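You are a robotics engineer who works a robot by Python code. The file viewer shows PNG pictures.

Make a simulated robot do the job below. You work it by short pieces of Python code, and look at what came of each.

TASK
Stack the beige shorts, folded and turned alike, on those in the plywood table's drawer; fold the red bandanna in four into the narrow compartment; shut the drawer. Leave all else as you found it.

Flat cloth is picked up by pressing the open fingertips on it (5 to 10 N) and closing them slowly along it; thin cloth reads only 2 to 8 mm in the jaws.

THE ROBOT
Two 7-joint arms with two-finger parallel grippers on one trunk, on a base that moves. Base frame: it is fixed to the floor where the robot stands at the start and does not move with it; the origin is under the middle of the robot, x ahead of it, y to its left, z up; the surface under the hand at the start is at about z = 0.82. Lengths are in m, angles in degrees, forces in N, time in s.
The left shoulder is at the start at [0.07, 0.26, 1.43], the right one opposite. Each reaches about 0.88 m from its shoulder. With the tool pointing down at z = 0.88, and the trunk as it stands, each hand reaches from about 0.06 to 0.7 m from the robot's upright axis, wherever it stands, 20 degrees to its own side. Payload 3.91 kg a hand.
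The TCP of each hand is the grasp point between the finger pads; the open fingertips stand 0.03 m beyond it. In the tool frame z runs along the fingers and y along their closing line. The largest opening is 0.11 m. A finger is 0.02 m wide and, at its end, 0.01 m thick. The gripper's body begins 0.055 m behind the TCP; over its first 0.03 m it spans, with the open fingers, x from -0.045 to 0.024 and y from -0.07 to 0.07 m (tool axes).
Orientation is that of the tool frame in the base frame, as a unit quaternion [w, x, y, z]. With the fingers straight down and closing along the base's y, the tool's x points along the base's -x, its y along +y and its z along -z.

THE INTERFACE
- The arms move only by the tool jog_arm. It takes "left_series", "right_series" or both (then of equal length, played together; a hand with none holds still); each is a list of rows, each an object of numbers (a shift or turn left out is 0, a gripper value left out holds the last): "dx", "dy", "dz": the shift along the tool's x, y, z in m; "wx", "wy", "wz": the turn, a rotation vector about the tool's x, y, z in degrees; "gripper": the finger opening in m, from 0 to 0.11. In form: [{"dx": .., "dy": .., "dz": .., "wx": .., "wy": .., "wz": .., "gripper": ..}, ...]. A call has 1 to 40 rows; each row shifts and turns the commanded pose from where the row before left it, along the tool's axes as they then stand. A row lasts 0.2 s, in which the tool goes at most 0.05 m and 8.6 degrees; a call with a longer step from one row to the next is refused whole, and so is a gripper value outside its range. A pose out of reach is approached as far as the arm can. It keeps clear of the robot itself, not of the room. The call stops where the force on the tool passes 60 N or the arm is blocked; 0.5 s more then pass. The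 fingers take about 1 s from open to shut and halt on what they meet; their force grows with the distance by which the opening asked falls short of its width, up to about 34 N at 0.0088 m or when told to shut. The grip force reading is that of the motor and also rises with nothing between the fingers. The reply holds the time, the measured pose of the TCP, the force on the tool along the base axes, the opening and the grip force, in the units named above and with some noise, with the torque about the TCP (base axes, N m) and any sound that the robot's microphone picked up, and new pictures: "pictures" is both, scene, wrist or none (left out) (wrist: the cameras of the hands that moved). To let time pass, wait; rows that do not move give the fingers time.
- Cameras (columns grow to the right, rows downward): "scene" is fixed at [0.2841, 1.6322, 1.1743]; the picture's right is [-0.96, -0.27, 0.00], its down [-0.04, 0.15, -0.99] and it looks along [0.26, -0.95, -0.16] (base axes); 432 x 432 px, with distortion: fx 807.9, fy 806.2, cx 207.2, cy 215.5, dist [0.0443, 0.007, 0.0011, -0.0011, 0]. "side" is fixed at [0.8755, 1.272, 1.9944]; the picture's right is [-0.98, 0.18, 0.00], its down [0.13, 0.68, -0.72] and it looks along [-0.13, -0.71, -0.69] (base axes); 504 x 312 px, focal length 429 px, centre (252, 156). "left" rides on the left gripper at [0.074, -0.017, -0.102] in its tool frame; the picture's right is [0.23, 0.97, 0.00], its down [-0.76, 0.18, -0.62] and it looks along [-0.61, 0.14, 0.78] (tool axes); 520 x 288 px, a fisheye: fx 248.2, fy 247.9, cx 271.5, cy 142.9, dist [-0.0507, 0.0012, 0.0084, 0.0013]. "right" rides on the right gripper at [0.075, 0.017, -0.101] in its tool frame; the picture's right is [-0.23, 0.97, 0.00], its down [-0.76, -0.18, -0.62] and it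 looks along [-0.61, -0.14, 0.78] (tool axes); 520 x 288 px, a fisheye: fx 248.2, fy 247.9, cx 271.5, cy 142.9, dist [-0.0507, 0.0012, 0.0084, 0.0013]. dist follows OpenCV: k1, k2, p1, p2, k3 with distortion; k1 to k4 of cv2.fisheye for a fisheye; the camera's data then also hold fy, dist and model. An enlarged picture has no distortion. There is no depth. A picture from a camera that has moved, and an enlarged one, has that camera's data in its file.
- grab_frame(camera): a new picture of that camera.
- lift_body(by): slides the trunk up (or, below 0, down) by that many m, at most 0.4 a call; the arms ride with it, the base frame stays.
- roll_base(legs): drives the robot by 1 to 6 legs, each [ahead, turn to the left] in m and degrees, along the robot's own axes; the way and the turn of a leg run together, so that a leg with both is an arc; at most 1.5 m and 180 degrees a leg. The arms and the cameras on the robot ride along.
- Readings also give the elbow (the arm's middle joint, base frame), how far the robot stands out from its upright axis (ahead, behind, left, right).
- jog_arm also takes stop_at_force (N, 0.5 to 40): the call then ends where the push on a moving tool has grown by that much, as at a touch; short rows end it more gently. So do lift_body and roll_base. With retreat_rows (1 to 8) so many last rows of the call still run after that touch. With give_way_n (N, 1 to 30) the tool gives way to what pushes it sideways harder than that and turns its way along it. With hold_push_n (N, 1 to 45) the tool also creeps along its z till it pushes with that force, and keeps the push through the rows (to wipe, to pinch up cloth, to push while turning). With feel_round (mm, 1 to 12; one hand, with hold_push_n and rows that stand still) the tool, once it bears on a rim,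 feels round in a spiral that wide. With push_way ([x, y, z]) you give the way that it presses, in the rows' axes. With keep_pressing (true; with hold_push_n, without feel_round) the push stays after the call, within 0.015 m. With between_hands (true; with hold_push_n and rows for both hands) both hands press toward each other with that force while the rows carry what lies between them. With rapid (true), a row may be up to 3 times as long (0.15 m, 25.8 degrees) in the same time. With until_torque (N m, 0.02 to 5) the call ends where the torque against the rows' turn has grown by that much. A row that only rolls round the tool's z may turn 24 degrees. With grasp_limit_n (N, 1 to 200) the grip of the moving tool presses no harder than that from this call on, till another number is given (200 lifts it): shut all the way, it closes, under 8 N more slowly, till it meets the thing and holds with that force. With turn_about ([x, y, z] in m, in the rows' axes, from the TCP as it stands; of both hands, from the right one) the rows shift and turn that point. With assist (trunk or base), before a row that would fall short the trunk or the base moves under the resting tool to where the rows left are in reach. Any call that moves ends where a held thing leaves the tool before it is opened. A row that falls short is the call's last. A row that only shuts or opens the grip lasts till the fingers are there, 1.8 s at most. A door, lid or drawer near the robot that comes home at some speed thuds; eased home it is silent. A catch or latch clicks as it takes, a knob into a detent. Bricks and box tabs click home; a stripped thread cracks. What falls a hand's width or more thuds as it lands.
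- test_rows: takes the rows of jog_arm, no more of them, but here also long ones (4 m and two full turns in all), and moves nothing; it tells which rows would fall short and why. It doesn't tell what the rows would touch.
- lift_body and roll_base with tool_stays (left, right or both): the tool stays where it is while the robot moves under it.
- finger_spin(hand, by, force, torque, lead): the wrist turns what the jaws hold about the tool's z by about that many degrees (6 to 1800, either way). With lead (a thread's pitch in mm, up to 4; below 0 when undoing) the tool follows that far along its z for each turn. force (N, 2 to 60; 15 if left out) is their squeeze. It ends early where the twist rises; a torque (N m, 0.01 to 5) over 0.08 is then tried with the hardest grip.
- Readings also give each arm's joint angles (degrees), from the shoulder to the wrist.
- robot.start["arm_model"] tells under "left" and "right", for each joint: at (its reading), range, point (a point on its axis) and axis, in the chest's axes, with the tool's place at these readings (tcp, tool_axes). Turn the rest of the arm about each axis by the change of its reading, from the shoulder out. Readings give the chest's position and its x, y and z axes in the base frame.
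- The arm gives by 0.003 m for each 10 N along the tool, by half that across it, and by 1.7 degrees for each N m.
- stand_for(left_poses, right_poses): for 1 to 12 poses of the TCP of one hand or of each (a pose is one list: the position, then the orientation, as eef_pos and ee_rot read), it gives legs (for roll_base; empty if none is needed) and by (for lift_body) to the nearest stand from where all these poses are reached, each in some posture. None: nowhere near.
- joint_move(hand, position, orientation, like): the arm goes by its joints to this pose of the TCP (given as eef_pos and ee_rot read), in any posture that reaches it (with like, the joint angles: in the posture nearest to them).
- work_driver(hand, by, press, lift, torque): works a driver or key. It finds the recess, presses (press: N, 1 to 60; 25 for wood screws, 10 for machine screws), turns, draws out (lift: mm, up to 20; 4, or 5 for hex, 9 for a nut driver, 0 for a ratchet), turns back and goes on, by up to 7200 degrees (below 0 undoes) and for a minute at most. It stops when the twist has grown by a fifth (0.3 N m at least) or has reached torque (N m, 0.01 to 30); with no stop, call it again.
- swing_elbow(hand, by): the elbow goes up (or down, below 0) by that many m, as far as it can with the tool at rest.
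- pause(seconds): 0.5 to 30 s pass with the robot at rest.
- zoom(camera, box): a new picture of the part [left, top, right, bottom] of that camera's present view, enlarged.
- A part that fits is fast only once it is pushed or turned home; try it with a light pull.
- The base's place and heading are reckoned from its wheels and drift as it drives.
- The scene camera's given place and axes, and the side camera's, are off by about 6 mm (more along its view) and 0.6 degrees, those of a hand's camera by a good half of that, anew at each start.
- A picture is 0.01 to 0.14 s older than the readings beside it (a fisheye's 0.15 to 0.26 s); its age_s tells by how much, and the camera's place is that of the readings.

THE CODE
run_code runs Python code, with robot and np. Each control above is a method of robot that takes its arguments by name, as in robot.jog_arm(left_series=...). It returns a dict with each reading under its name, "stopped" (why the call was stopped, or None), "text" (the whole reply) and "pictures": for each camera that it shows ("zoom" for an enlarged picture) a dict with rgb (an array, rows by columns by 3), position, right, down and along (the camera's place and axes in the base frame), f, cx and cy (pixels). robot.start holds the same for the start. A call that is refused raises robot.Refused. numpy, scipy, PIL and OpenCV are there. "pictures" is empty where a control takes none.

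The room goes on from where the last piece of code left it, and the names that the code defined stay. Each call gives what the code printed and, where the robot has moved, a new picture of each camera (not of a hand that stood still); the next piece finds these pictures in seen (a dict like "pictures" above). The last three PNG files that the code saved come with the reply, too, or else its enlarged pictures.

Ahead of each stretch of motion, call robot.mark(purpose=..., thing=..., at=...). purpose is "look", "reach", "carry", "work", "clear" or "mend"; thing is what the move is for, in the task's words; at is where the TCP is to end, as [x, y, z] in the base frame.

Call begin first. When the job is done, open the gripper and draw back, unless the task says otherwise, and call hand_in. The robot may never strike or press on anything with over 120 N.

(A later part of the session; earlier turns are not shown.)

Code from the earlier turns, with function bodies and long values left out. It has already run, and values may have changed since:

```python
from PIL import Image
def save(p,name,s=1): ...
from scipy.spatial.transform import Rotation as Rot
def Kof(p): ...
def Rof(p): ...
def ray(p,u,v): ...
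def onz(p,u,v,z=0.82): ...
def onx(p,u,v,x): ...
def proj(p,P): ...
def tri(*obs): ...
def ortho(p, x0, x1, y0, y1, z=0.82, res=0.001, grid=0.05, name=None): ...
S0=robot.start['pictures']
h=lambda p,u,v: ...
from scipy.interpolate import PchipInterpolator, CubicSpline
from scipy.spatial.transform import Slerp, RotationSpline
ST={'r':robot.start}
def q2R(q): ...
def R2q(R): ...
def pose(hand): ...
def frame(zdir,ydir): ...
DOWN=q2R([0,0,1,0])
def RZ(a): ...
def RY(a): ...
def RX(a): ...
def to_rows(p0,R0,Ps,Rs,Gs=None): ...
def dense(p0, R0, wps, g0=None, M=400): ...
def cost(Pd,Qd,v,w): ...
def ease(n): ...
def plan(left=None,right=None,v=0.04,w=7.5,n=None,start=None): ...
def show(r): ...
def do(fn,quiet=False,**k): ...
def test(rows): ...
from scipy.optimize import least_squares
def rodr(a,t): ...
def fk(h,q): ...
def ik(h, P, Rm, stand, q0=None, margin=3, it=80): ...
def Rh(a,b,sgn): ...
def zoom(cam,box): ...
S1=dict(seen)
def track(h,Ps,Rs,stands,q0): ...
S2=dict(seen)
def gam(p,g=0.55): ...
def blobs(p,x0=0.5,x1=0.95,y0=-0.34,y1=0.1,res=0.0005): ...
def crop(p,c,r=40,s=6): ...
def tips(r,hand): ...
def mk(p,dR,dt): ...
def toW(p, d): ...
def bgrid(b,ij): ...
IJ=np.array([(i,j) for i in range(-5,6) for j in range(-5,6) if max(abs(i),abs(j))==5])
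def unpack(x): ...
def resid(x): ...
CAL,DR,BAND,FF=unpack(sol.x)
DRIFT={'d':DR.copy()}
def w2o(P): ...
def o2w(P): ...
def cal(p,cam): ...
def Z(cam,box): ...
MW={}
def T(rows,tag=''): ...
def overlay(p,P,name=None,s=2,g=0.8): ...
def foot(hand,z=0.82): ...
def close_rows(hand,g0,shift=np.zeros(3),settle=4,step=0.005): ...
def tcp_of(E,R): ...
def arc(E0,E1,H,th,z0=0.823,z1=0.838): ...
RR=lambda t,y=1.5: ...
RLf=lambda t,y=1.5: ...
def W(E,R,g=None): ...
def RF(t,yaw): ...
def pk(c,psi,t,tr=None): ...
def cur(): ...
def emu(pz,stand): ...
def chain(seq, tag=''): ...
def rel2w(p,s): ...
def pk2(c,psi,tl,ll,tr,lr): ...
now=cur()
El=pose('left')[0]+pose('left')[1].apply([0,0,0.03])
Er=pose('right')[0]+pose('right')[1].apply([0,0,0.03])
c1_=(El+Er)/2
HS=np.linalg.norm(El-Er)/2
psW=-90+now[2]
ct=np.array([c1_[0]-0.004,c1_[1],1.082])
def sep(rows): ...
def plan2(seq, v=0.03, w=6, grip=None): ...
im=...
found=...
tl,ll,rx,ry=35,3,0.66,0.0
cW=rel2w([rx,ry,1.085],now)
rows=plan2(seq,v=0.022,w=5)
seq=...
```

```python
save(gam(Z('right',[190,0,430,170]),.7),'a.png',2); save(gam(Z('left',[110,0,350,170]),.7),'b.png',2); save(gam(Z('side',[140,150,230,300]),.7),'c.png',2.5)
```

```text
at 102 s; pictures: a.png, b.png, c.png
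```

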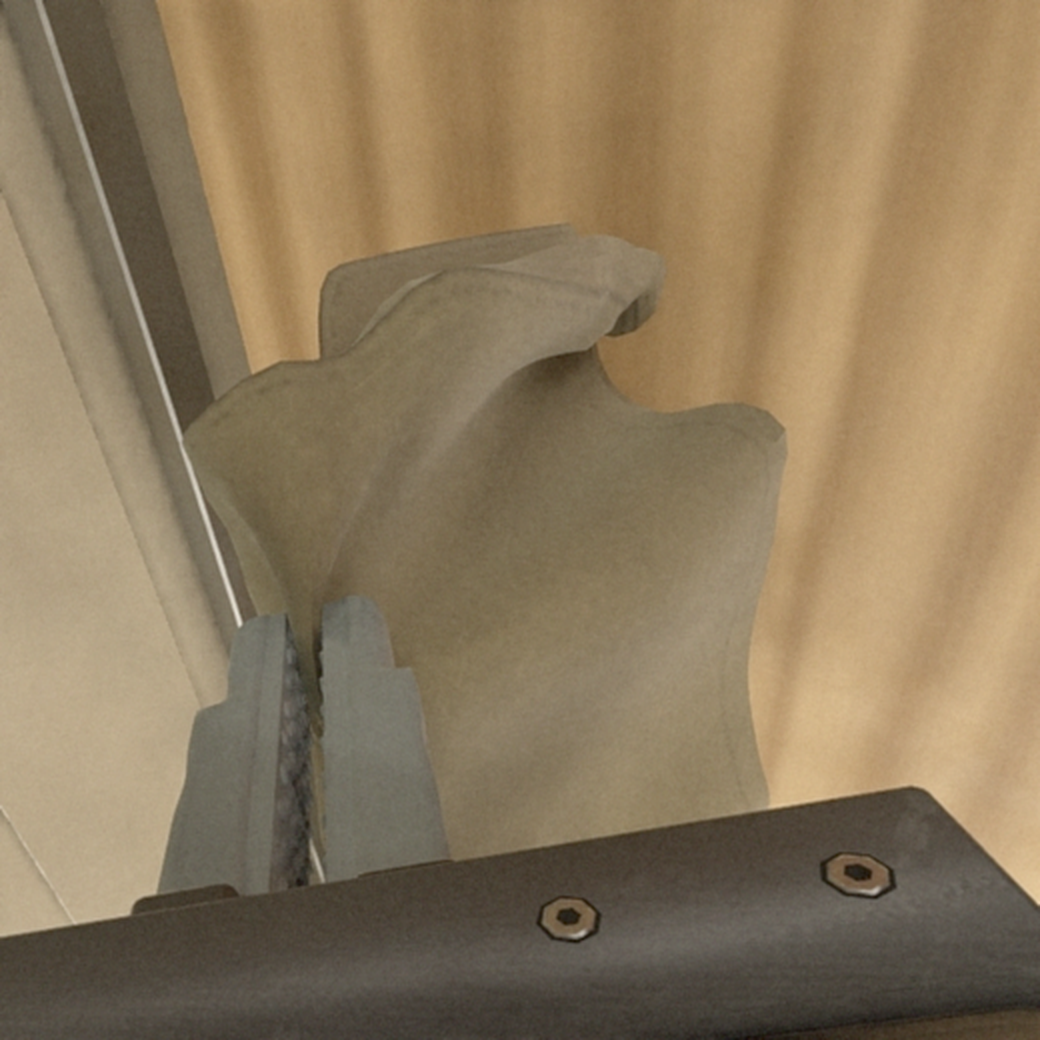

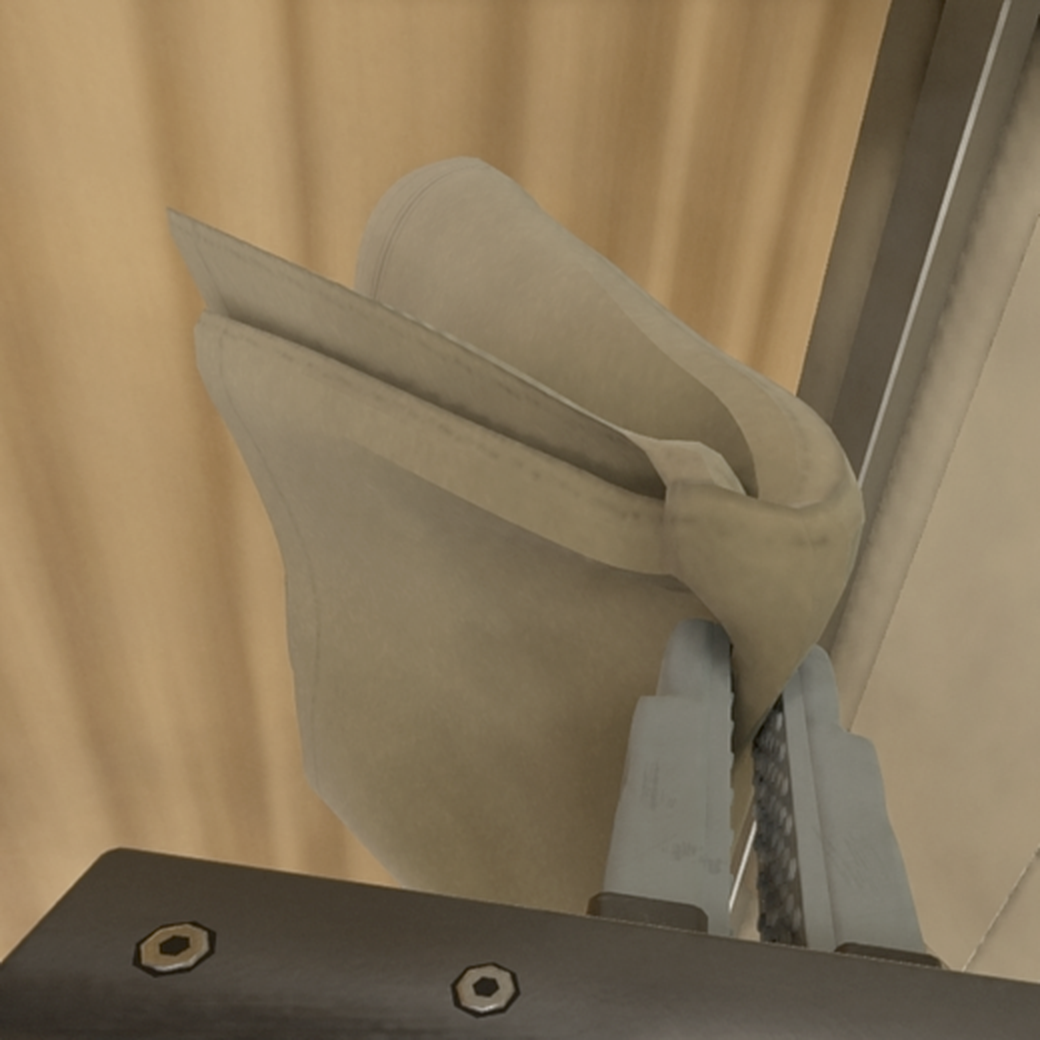

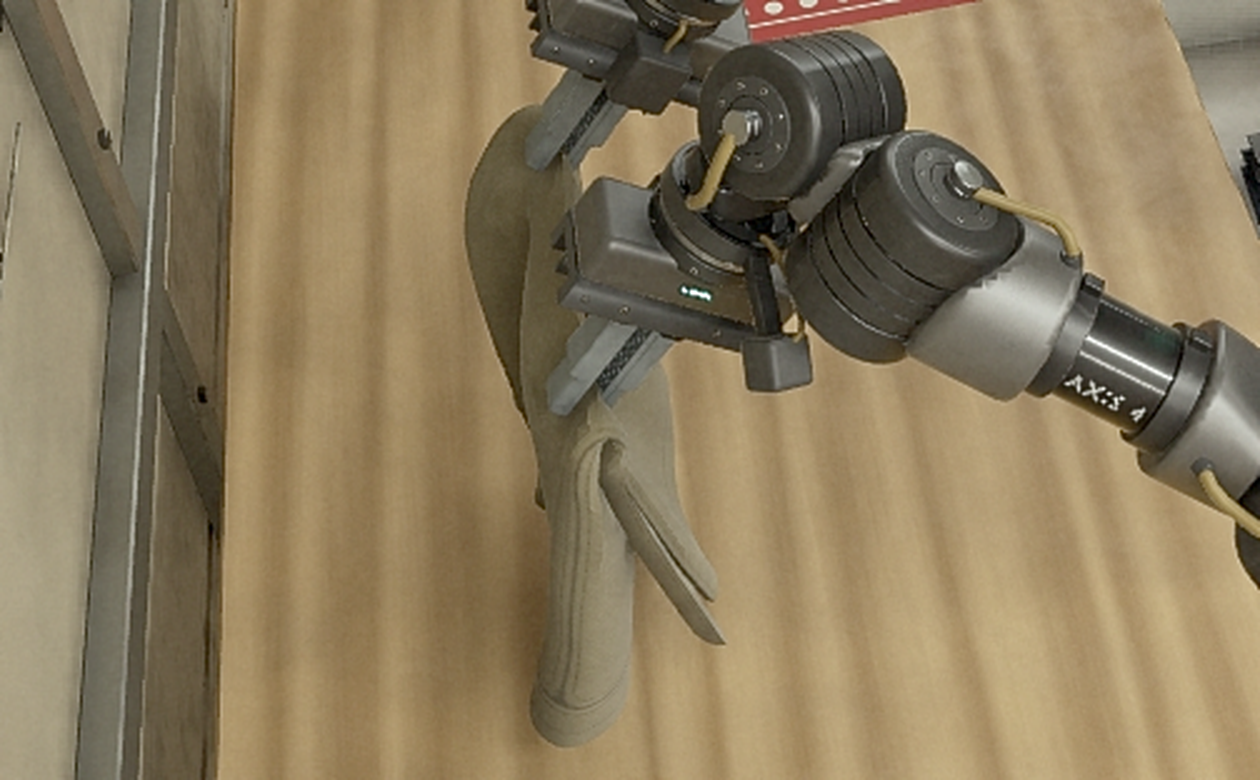

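```python
def pk3(c,psi,al,tl,tr=None,hs=None):
    hs=HS if hs is None else hs; tr=tl if tr is None else tr
    d=RZ(psi).apply([1,0,0]); a=RZ(psi)*RX(al)*RY(-tl)*DOWN; b=RZ(psi)*RX(al)*RY(-tr)*RZ(180)*DOWN
    return (tcp_of(np.array(c)-hs*d,a),a),(tcp_of(np.array(c)+hs*d,b),b)
print((pk3([0,0,0],-88.2,35,0)[0][1].inv()*pose('left')[1]).magnitude()*57.3)
for S in ((-0.23,0.13,2.2),(-0.23,0.20,2.2),(-0.25,0.08,2.2)):
  for al0,t1,t2 in ((35,22,24),(42,22,24),(35,15,22)):
        seq=[]
        for x,z,al,f in ((0.42,1.02,al0,0.2),(0.42,0.95,al0-3,0.9),(0.42,0.93,al0-5,1),(0.37,0.87,24,1),(0.31,0.81,16,1),(0.25,0.76,8,1),(0.205,0.722,0,1)):
            seq.append((pk3([x,0.16,z],-87.8,al,t1*f,t2*f,0.0835),S+(1.427,)))
        T(plan2([(emu(s[0][0],s[1]),emu(s[0][1],s[1])) for s in seq],v=0.025),str((S,al0,t1,t2)))
```

```text
0.44357985559757823
((-0.23, 0.13, 2.2), 35, 22, 24) 20 right hand would fall short: row 17, 19, 20 (row 17: the arm would meet the robot's body; short by 0.007 m and 1.0 degrees; the last pose is in reach with the trunk moved by -0.1 m)
((-0.23, 0.13, 2.2), 42, 22, 24) 20 right hand would fall short: row 18 (row 18: the arm would meet the robot's body; short by 0.022 m and 3.0 degrees; the last pose is in reach with the trunk moved by -0.1 m)
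((-0.23, 0.13, 2.2), 35, 15, 22) 20 right hand would fall short: row 18 (row 18: the arm would meet the robot's body; short by 0.016 m and 2.0 degrees; the last pose is in reach with the trunk moved by -0.1 m)
((-0.23, 0.2, 2.2), 35, 22, 24) 21 every row is in reach
((-0.23, 0.2, 2.2), 42, 22, 24) 21 every row is in reach
((-0.23, 0.2, 2.2), 35, 15, 22) 21 every row is in reach
((-0.25, 0.08, 2.2), 35, 22, 24) 21 right hand would fall short: row 8, 17, 18, 19, 20, 21 (row 8: the arm would meet the robot's body; short by 0.021 m and 4.0 degrees; the last pose is in reach with the trunk moved by -0.15 m)
((-0.25, 0.08, 2.2), 42, 22, 24) 20 right hand would fall short: row 9, 12, 13, 14, 15, 16, 17, 18, 19, 20 (row 9: the arm would meet the robot's body; short by 0.004 m and 1.0 degrees; the last pose is in reach with the trunk moved by -0.15 m)
((-0.25, 0.08, 2.2), 35, 15, 22) 21 right hand would fall short: row 14, 15, 16, 17, 18, 19, 20, 21 (row 14: the arm would meet the robot's body; short by 0.024 m and 2.0 degrees; the last pose is in reach with the trunk moved by -0.15 m)
at 102 s; pictures: scene, side
```

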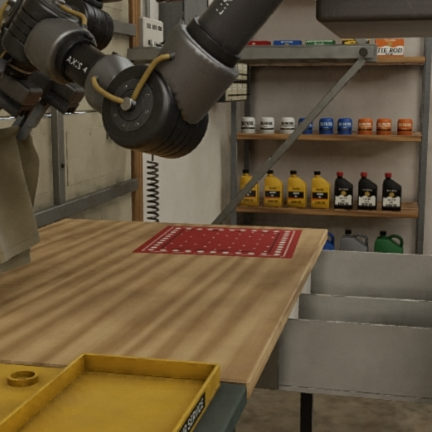

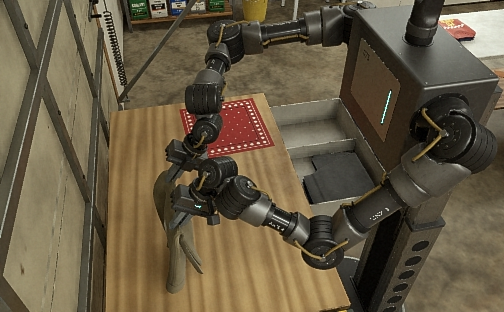

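```python
for S in ((-0.18,0.464,-27),(-0.13,0.466,-30),(-0.16,0.465,-22),(-0.13,0.466,-20),(-0.2,0.40,-18)):
  for al0,t1,t2,cz in ((35,22,24,1.427),(42,20,24,1.427),(38,20,24,1.35)):
        seq=[]
        for x,z,al,f in ((0.42,1.06,al0,0.0),(0.42,1.02,al0,0.2),(0.42,0.95,al0-3,0.9),(0.42,0.93,al0-5,1),(0.37,0.87,24,1),(0.31,0.81,16,1),(0.25,0.76,8,1),(0.205,0.722,0,1)):
            seq.append((pk3([x,0.16,z],-87.8,al,t1*f,t2*f,0.0835),S+(1.427 if z>1.0 else cz,)))
        T(plan2([(emu(s[0][0],s[1]),emu(s[0][1],s[1])) for s in seq],v=0.03,w=7),str((S,al0,t1,t2,cz)))
```

```text
((-0.18, 0.464, -27), 35, 22, 24, 1.427) 20 every row is in reach
((-0.18, 0.464, -27), 42, 20, 24, 1.427) 20 every row is in reach
((-0.18, 0.464, -27), 38, 20, 24, 1.35) 20 every row is in reach
((-0.13, 0.466, -30), 35, 22, 24, 1.427) 21 left hand would fall short: row 4, 5 (row 4: the arm would meet the robot's body; short by 0.007 m and 3.0 degrees; another posture of the arm reaches the last pose)
((-0.13, 0.466, -30), 42, 20, 24, 1.427) 21 left hand would fall short: row 3, 4, 5 (row 3: the arm would meet the robot's body; short by 0.005 m and 2.0 degrees; another posture of the arm reaches the last pose)
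((-0.13, 0.466, -30), 38, 20, 24, 1.35) 20 left hand would fall short: row 3, 4, 5 (row 3: the arm would meet the robot's body; short by 0.009 m and 3.0 degrees; another posture of the arm reaches the last pose)
((-0.16, 0.465, -22), 35, 22, 24, 1.427) 19 every row is in reach
((-0.16, 0.465, -22), 42, 20, 24, 1.427) 19 every row is in reach
((-0.16, 0.465, -22), 38, 20, 24, 1.35) 19 every row is in reach
((-0.13, 0.466, -20), 35, 22, 24, 1.427) 20 left hand would fall short: row 5 (row 5: the arm would meet the robot's body; short by 0.006 m and 2.0 degrees; another posture of the arm reaches the last pose)
((-0.13, 0.466, -20), 42, 20, 24, 1.427) 20 every row is in reach
((-0.13, 0.466, -20), 38, 20, 24, 1.35) 20 every row is in reach
((-0.2, 0.4, -18), 35, 22, 24, 1.427) 19 every row is in reach
((-0.2, 0.4, -18), 42, 20, 24, 1.427) 19 every row is in reach
((-0.2, 0.4, -18), 38, 20, 24, 1.35) 19 every row is in reach
at 102 s; pictures: scene, side
```

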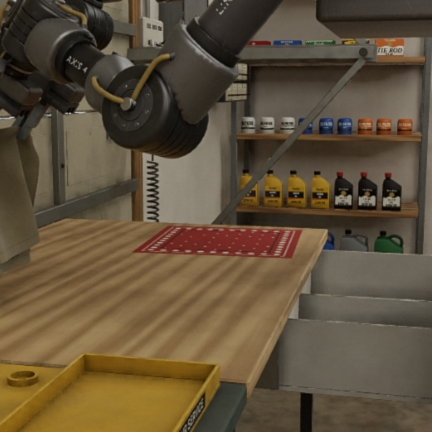

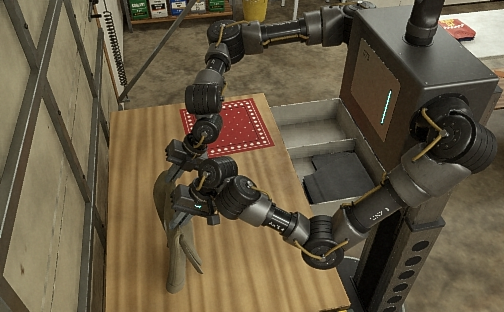

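```python
robot.mark(purpose='carry',thing='beige shorts',at=[0.44,0.25,1.11])
r=do('roll_base',legs=[[-0.42,0],[-0.055,-27.5]])
S5=dict(seen)
save(gam(Z('side',[250,60,420,230]),.8),'a.png',2.5); save(gam(Z('scene',[230,110,432,340]),.8),'b.png',2)
rr5=Z('right',[0,0,520,288]); ll5=Z('left',[0,0,520,288])
```

```text
t 106.5 stopped None | base [-0.1809, 0.4729, -25.2] chest z 1.4275
  left [0.4361, 0.2711, 1.1106] [0.252, 0.805, 0.511, 0.164] F [-1.2, -2.3, -1.1] gap 0.007 gf 12.8 elb [0.205, 0.554, 1.137] q [35.7, -1.5, -23.4, 90.6, -34.7, -92.4, -32.1]
  right [0.3639, 0.1184, 1.1108] [0.166, -0.514, 0.803, -0.251] F [1.4, 2.2, -1.5] gap 0.005 gf 34.2 elb [0.083, -0.007, 1.376] q [82.6, 14.0, -95.5, 86.5, -68.4, -39.4, 66.3]
at 110 s; pictures: scene, right, left, side, a.png, b.png
```

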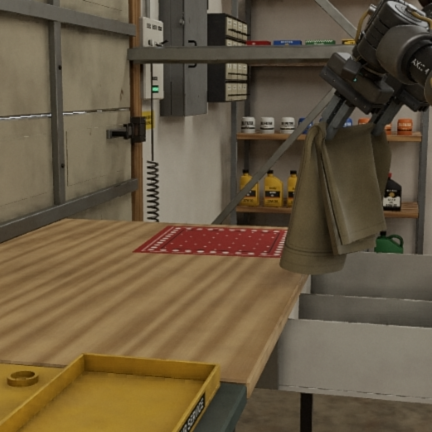

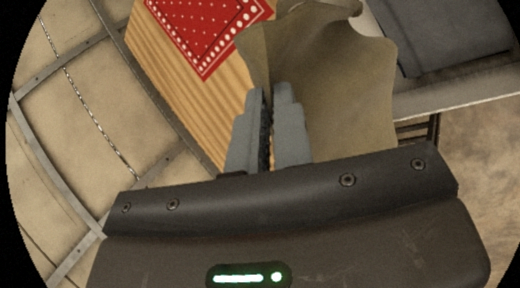

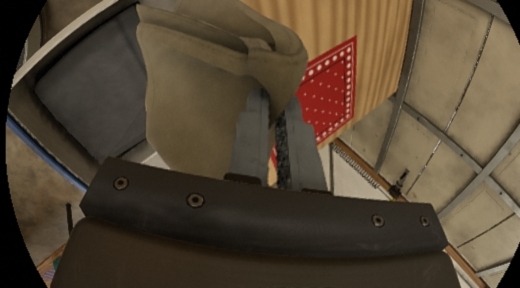

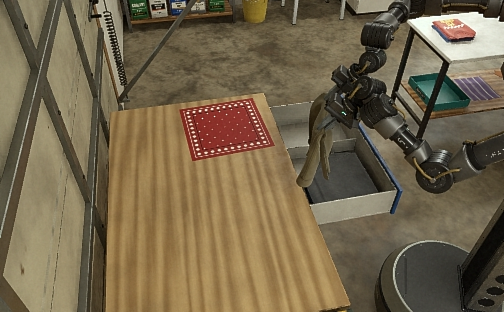

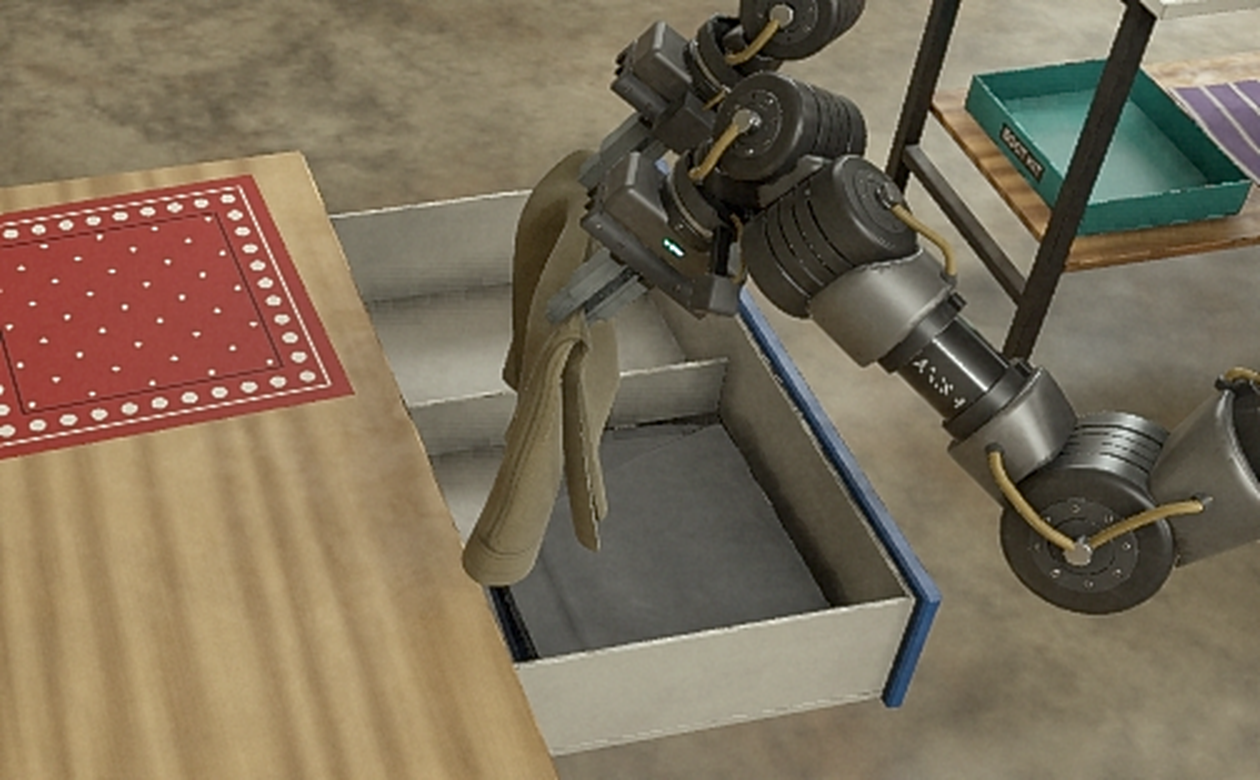

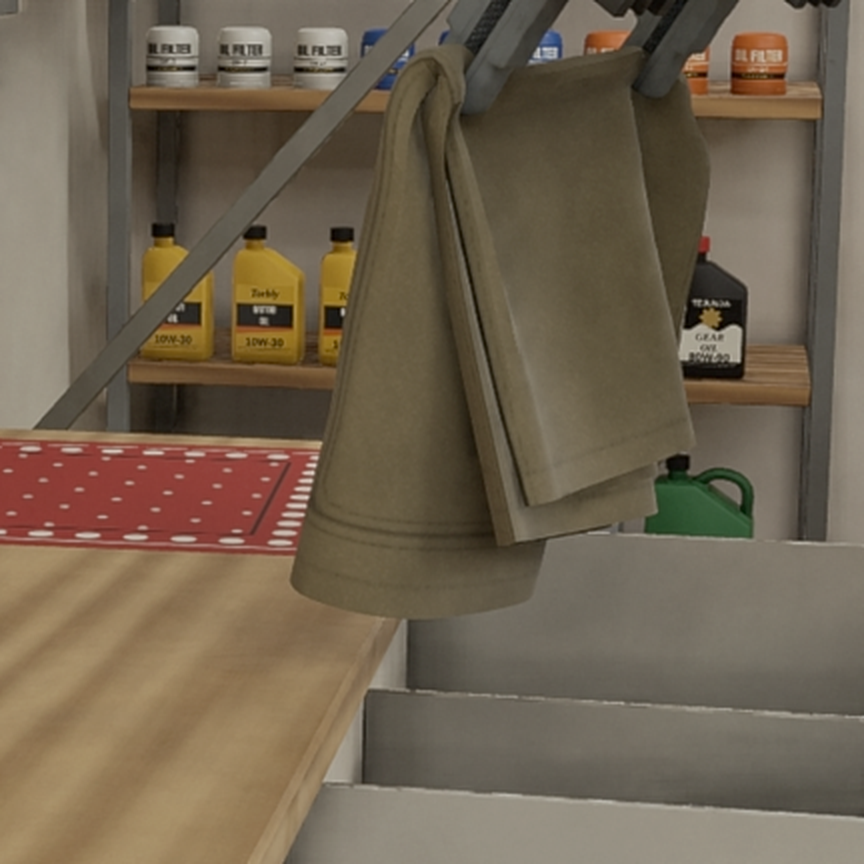

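```python
GW=bgrid(BAND,IJ)
def reg_band(pics):
    A=[];B=[]
    for p in pics:
        b=blobs(p,0.48,0.97,-0.38,0.14)
        if len(b)==0: continue
        print('blobs',len(b)); A.append(b)
    A=np.vstack(A); best=None
    for dx in np.arange(-0.03,0.031,0.005):
        for dy in np.arange(-0.03,0.031,0.005):
            Wd=o2w(A)+[dx,dy,0]; d=np.linalg.norm(Wd[:,None,:2]-GW[None,:,:2],axis=2).min(1); sc_=np.minimum(d,0.008).mean()
            if best is None or sc_<best[0]: best=(sc_,dx,dy)
    Wd=o2w(A)+[best[1],best[2],0]; D=np.linalg.norm(Wd[:,None,:2]-GW[None,:,:2],axis=2); j=D.argmin(1); m=D.min(1)<0.009
    return A[m],GW[j[m]],best
za_=Z('right',[140,0,290,100]); zb_=Z('left',[260,20,380,170])
A,B,best=reg_band([za_,zb_]); print(best,len(A))
def fit_drift(A,B,prior_th=0.01):
    d0=DRIFT['d'].copy()
    def f(d): DRIFT['d']=d; return np.r_[((o2w(A)-B)[:,:2]/0.002).ravel(),(d[2]-d0[2])/prior_th]
    s=least_squares(f,d0,loss='soft_l1'); DRIFT['d']=s.x; print('drift',d0,'->',s.x,'rms mm',2*np.sqrt((s.fun[:-1]**2).mean()))
fit_drift(A,B)
# drawer outline in world
ux=RZ(2.0).apply([1,0,0]); uy=RZ(2.0).apply([0,1,0])
def dpt(a,b,z): return np.array([0.149,-0.051,0])+ux*a+uy*b+[0,0,z]
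DL=[dpt(a,0.363,0.785) for a in np.linspace(0,0.34,8)]+[dpt(a,0,0.729) for a in np.linspace(0,0.34,8)]+[dpt(0,b,0.785) for b in np.linspace(-0.22,0.363,10)]+list(MW.values())
a=overlay(Z('right',[300,0,520,150]),w2o(np.array(DL))); b=overlay(Z('left',[0,0,200,200]),w2o(np.array(DL)))
Image.fromarray(a).save('a.png'); Image.fromarray(b).save('b.png')
P=np.vstack([tips(ST['r'],'left'),tips(ST['r'],'right')])
overlay(Z('side',[280,80,420,230]),np.vstack([P,w2o(np.array(DL))]),'c.png');
```

```text
blobs 26
blobs 20
(np.float64(0.0024898964108918415), np.float64(0.0050000000000000044), np.float64(0.010000000000000009)) 46
drift [-0.0006 -0.0079 -0.0047] -> [ 0.0009 -0.005   0.0032] rms mm 1.176995263455551
at 110 s; pictures: a.png, b.png, c.png
```

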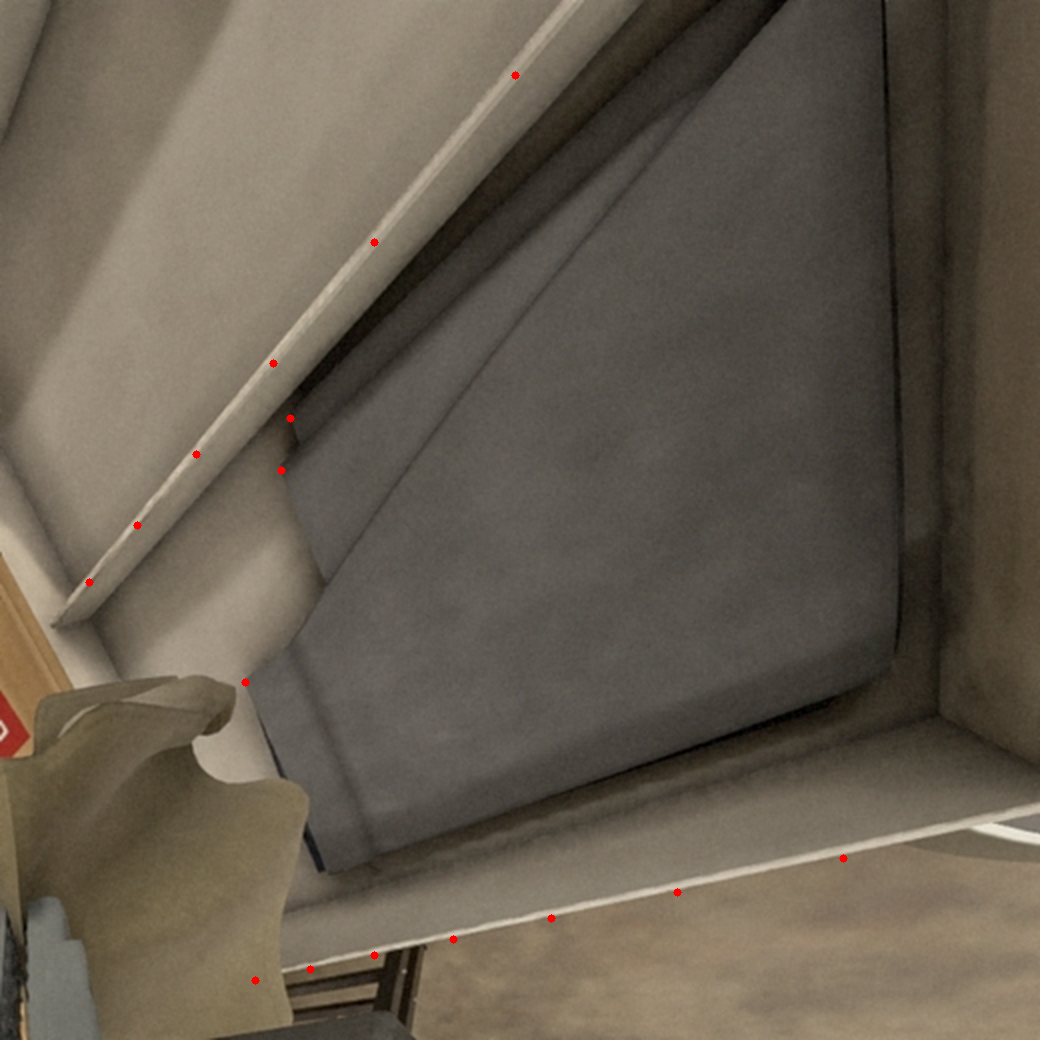

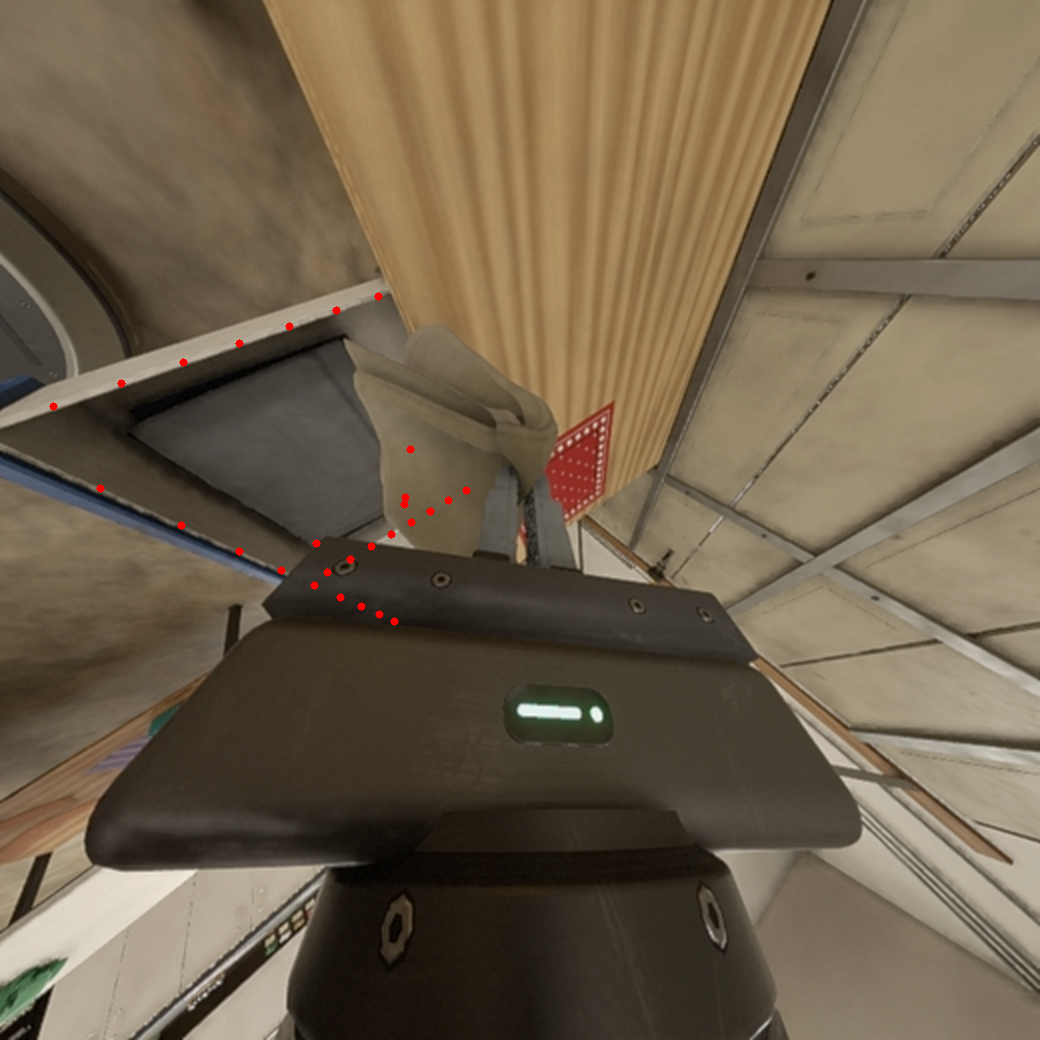

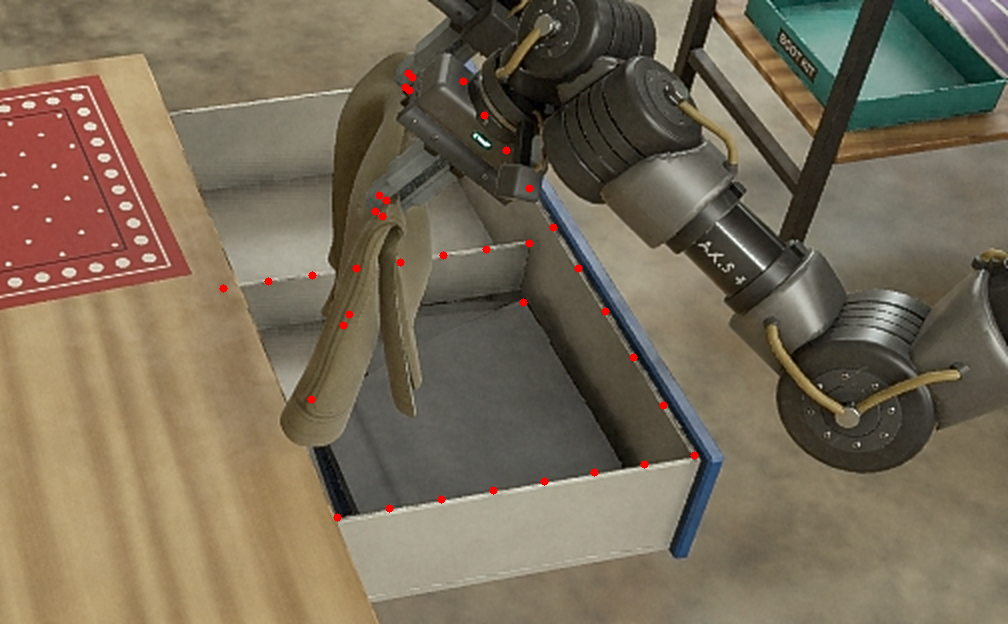

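```python
def D2o(a,b,z): return w2o(dpt(a,b,z))
def o2D(P): v=o2w(P)-[0.149,-0.051,0]; return np.array([v@ux,v@uy,v[2]]).T
zr=Z('right',[300,0,520,150])
print('model crotch waist',o2D(onz(zr,165,436,0.683)),'crotch fold',o2D(onz(zr,446,334,0.683)),{k_:o2D(w2o(v)) for k_,v in MW.items()})
sA=Z('side',[250,60,420,230]); sB=Z('scene',[230,110,432,340])
Xw,e=tri((sA,480/2.5,578/2.5),(sB,300/2,592/2)); Xh,e2=tri((sA,597/2.5,549/2.5),(sB,508/2,544/2))
El=pose('left')[0]+pose('left')[1].apply([0,0,0.03]); Er=pose('right')[0]+pose('right')[1].apply([0,0,0.03])
d_=(El-Er)/np.linalg.norm(El-Er); f_=np.cross(d_,[0,0,1])
for X in (Xw,Xh): print('from left tip: out',(X-El)@d_,'fwd',(X-El)@f_,'down',(X-El)[2])
PSI=-88-np.degrees(DRIFT['d'][2])
cc=(El+Er)/2
seq=[pk3((cc+D2o(0.262,0.18,1.075))/2,(PSI-115.2)/2,35,0,0,0.0842)]
for a_,b_,z,al,f in ((0.262,0.178,1.06,35,0.0),(0.262,0.18,1.02,35,0.25),(0.262,0.19,0.962,32,0.92)):
    seq.append(pk3(D2o(a_,b_,z),PSI,al,22*f,24*f,0.0835))
rows=plan2(seq,v=0.018,w=4.5); print(sep(rows)[0].round(4))
if T(rows):
    robot.mark(purpose='carry',thing='beige shorts',at=list(seq[-1][0][0]))
    r=do('jog_arm',**rows)
    sA=Z('side',[270,110,410,230]); sB=Z('scene',[250,150,432,340]); save(gam(sA,.8),'a.png',2.5); save(gam(sB,.8),'b.png',2)
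```

```text
model crotch waist [0.2793 0.3222 0.683 ] crotch fold [0.0131 0.3161 0.683 ] {'waist outer': array([0.2818, 0.1334, 0.6849]), 'fold outer': array([0.0177, 0.046 , 0.6878]), 'hem up': array([0.2148, 0.0342, 0.6822]), 'hem low': array([0.2024, 0.0153, 0.6784]), 'divider top front': array([-0.0001, -0.0003,  0.7285])}
from left tip: out 0.06547256609398737 fwd 0.03203289977983439 down -0.22022050325565867
from left tip: out 0.03381670820002251 fwd -0.053683779729650195 down -0.19296679846953968
[0.1687 0.1686 0.1685 0.1682 0.1673 0.167  0.167  0.1671 0.167  0.167
 0.1671 0.1671 0.167  0.167 ]
 14 every row is in reach
t 113.0 stopped None | base [-0.1809, 0.4729, -25.2] chest z 1.4273
  left [0.3847, 0.2462, 0.9856] [0.308, 0.695, 0.645, 0.078] F [0.0, -0.6, -2.1] gap 0.0068 gf 12.6 elb [0.213, 0.607, 1.125] q [34.1, 8.1, -51.5, 83.6, -18.0, -71.0, 1.8]
  right [0.3904, 0.0801, 0.9855] [0.066, -0.641, 0.695, -0.319] F [-0.1, -0.1, -0.7] gap 0.0048 gf 33.1 elb [0.088, 0.033, 1.306] q [72.6, 8.1, -105.9, 63.7, -47.2, -41.8, 27.6]
  > left joints allow a turn about the tool's z of: [280.0, -110.0]
  > right joints allow a turn about the tool's z of: [300.0, -230.0]
at 114 s; pictures: scene, right, left, side, a.png, b.png
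```

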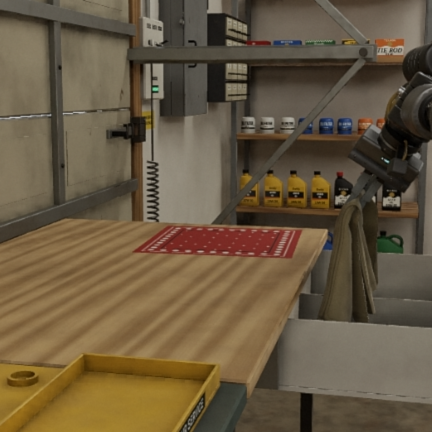

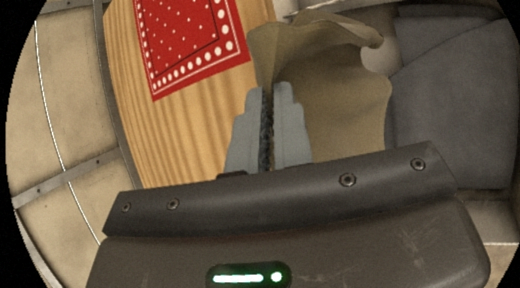

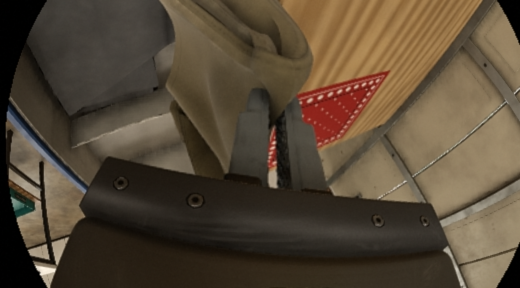

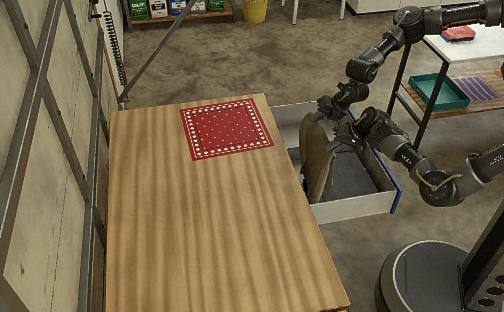

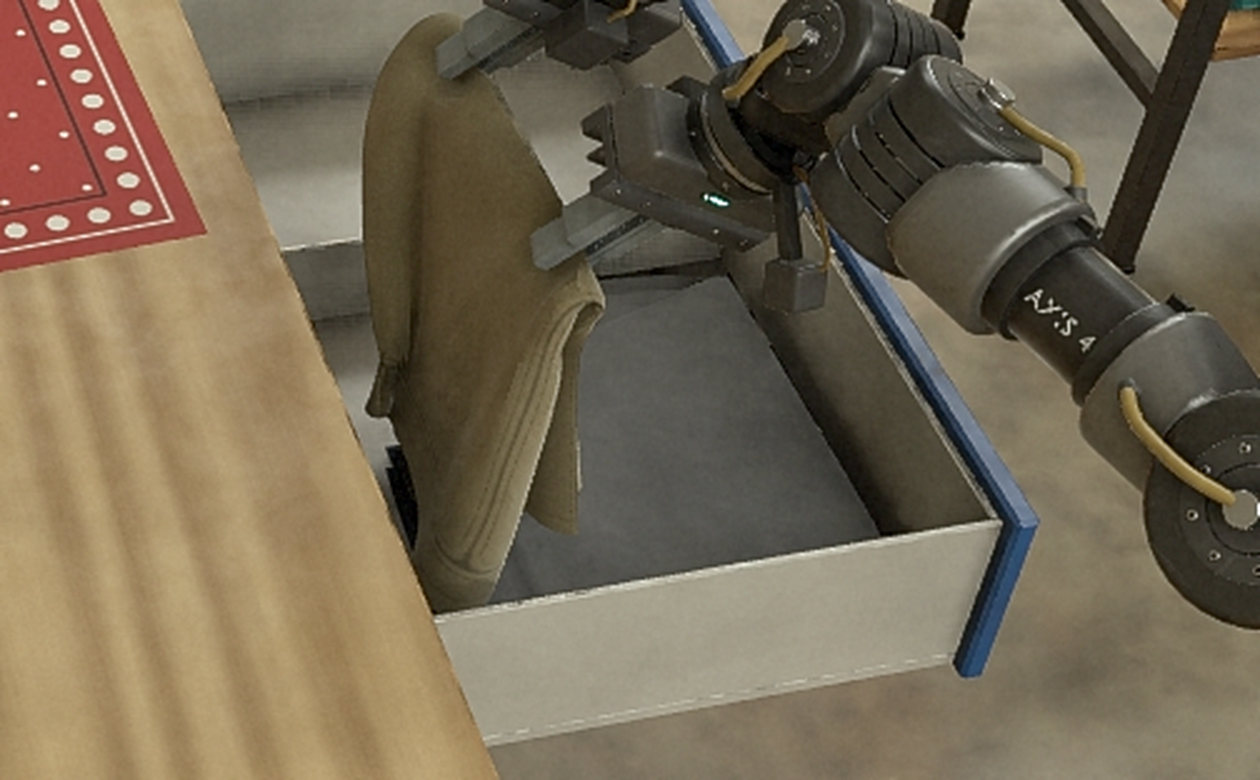

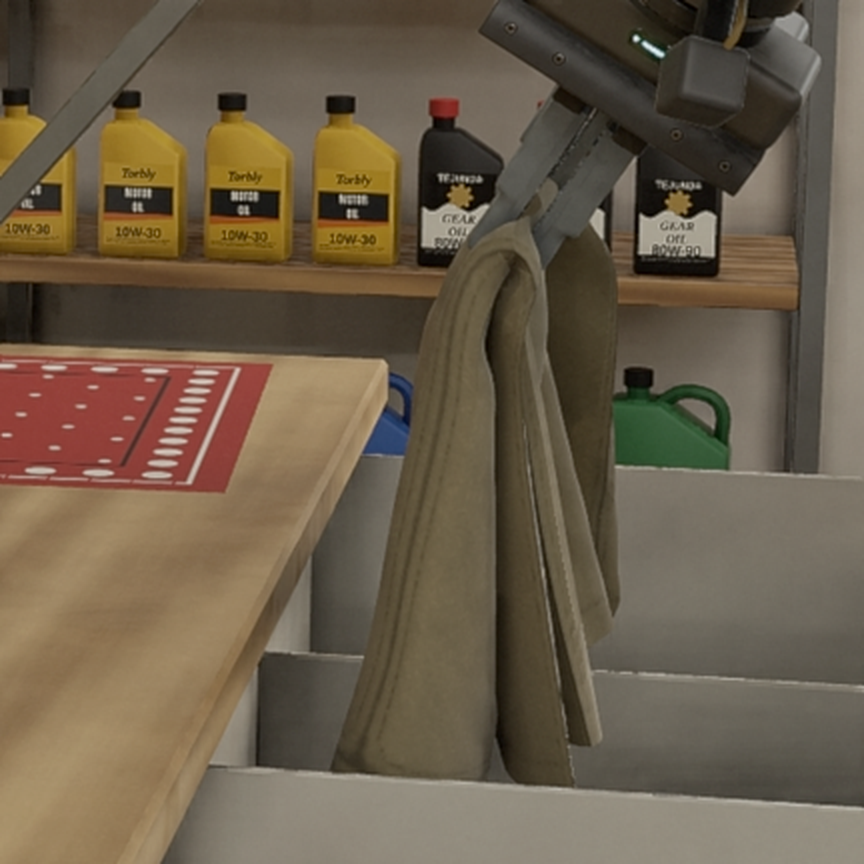

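```python
rA=Z('right',[220,0,440,170]); lA=Z('left',[120,0,340,170]); save(gam(rA,.7),'a.png',2); save(gam(lA,.7),'b.png',2)
```

```text
at 115 s; pictures: a.png, b.png
```

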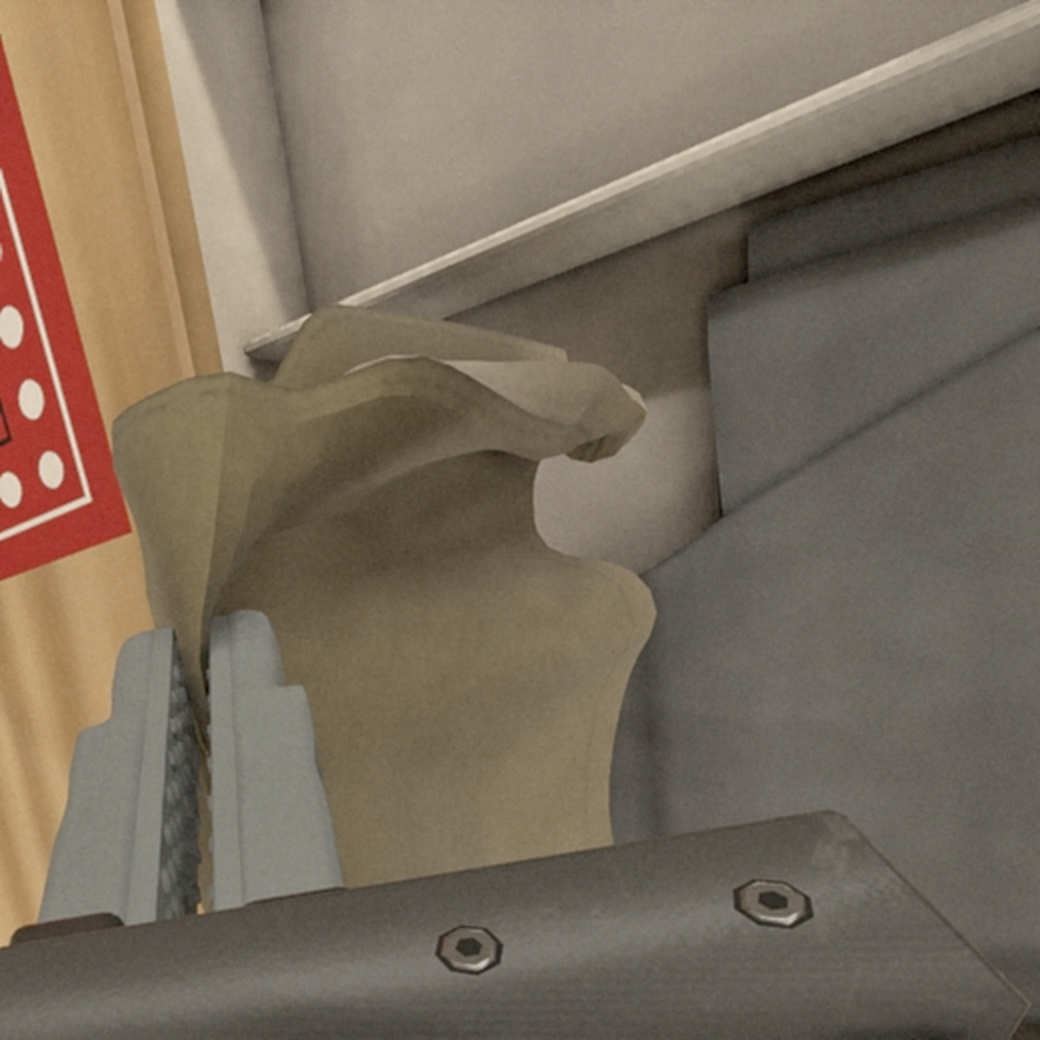

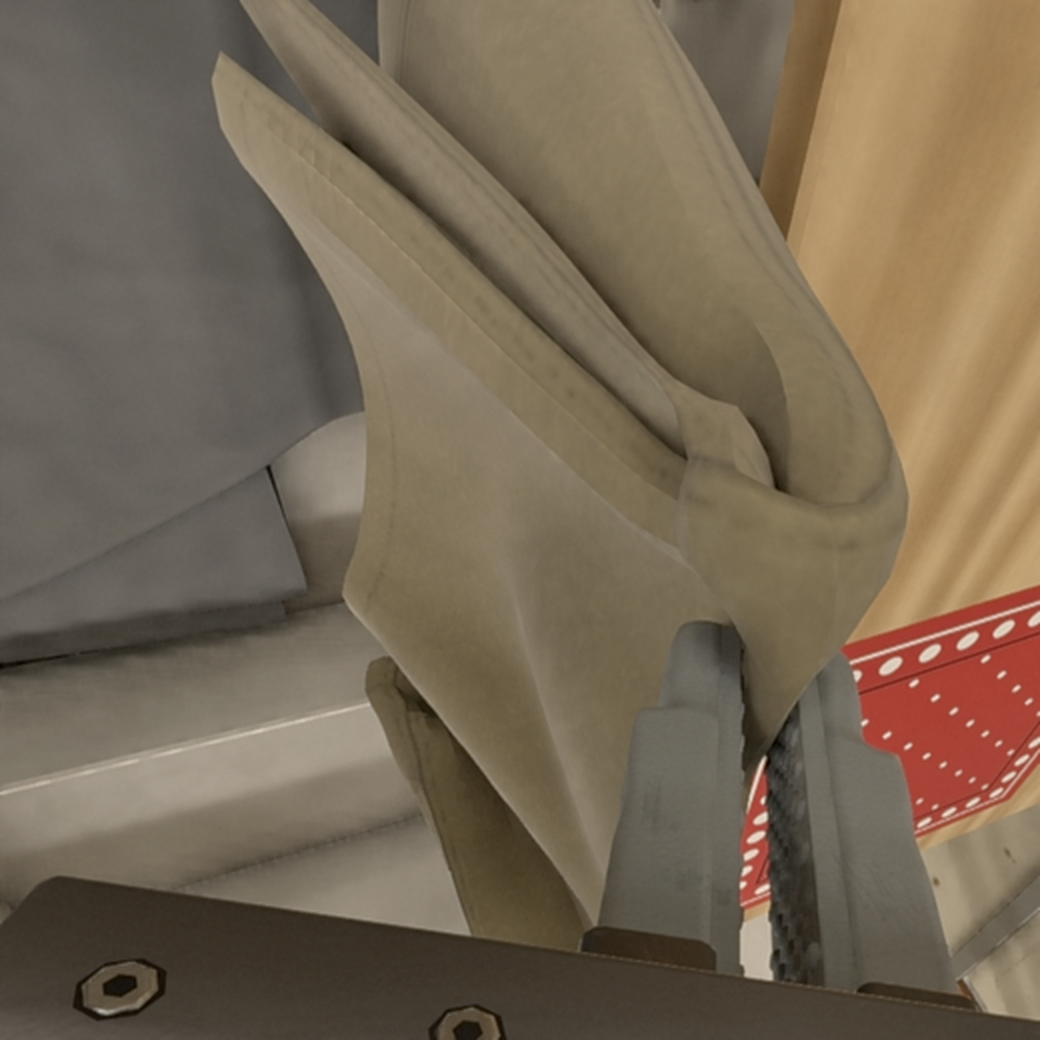

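```python
for n,a,b in (('crest',(655,612),(345,597)),('outer curl',(645,408),(370,665)),('corner',(590,458),(415,700))):
    X,e=tri((rA,a[0]/2,a[1]/2),(lA,b[0]/2,b[1]/2)); print(n,o2D(X),e)
for n,a in (('inner leg corner',(567,352)),('trough',(535,500)),('hem',(610,800))): print(n,o2D(onz(rA,a[0]/2,a[1]/2,0.785)),o2D(onz(rA,a[0]/2,a[1]/2,0.77)))
print('inseam corner',[ (o2D(X),e) for X,e in [tri((lA,110,26),(sB,598/2,744/2))]])
print('waist outer',o2D(onz(sA,378/2.5,415/2.5,0.73)),'waist crotch',o2D(onz(sA,460/2.5,605/2.5,0.74)))
```

```text
crest [0.2201 0.132  0.7851] [0.0, 0.0]
outer curl [0.224  0.0708 0.7658] [0.0011, 0.0011]
corner [0.2339 0.0826 0.7987] [0.0015, 0.0015]
inner leg corner [0.2396 0.0507 0.785 ] [0.2431 0.0486 0.77  ]
trough [0.2528 0.0908 0.785 ] [0.2571 0.0907 0.77  ]
hem [0.2375 0.1945 0.785 ] [0.2409 0.1996 0.77  ]
inseam corner [(array([0.2226, 0.2883, 0.7769]), [0.0004, 0.0004])]
waist outer [0.3045 0.1607 0.73  ] waist crotch [0.307 0.327 0.74 ]
at 115 s; pictures: none, as the robot has not moved
```

```python
sel=None
for t1,t2 in ((24,38),(27,38),(25,35),(22,32)):
    seq=[pk3(D2o(0.265,0.172,0.935),PSI,26,t1,t2,0.0835)]
    rest=[pk3(D2o(a_,b_,z),PSI,al,u1,u2,0.0835) for a_,b_,z,al,u1,u2 in ((0.262,0.172,0.91,24,t1,t2),(0.21,0.178,0.86,20,t1,t2),(0.15,0.188,0.805,14,22,t2-4),(0.09,0.19,0.755,7,20,t2-8),(0.055,0.19,0.725,0,18,26))]
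    if T(plan2(seq+rest,v=0.02),str((t1,t2))) and sel is None: sel=(t1,t2,seq)
if sel:
    rows=plan2(sel[2],v=0.012,w=3)
    if T(rows):
        robot.mark(purpose='carry',thing='beige shorts',at=list(sel[2][-1][0][0]))
        r=do('jog_arm',**rows)
        rA=Z('right',[220,0,440,170]); lA=Z('left',[120,0,340,170]); save(gam(rA,.7),'a.png',2); save(gam(lA,.7),'b.png',2)
        sA=Z('side',[270,110,410,230]); save(gam(sA,.8),'c.png',2.5)
```

```text
(24, 38) 19 every row is in reach
(27, 38) 19 every row is in reach
(25, 35) 19 every row is in reach
(22, 32) 19 every row is in reach
 8 every row is in reach
t 116.7 stopped None | base [-0.1809, 0.4729, -25.2] chest z 1.4273
  left [0.3917, 0.2293, 0.9593] [0.302, 0.696, 0.652, 0.016] F [0.3, -1.2, -2.0] gap 0.0068 gf 12.0 elb [0.202, 0.592, 1.122] q [33.1, 4.9, -44.9, 75.1, -22.6, -61.6, 0.7]
  right [0.3981, 0.0694, 0.9561] [-0.067, -0.609, 0.694, -0.379] F [-0.5, 1.6, 0.2] gap 0.0048 gf 33.8 elb [0.111, 0.131, 1.273] q [66.9, -6.9, -107.8, 35.5, -51.9, -46.1, 23.0]
  > left joints allow a turn about the tool's z of: [50.0, -50.0]
  > right joints allow a turn about the tool's z of: [280.0, -100.0]
at 117 s; pictures: scene, right, left, side, a.png, b.png, c.png
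```

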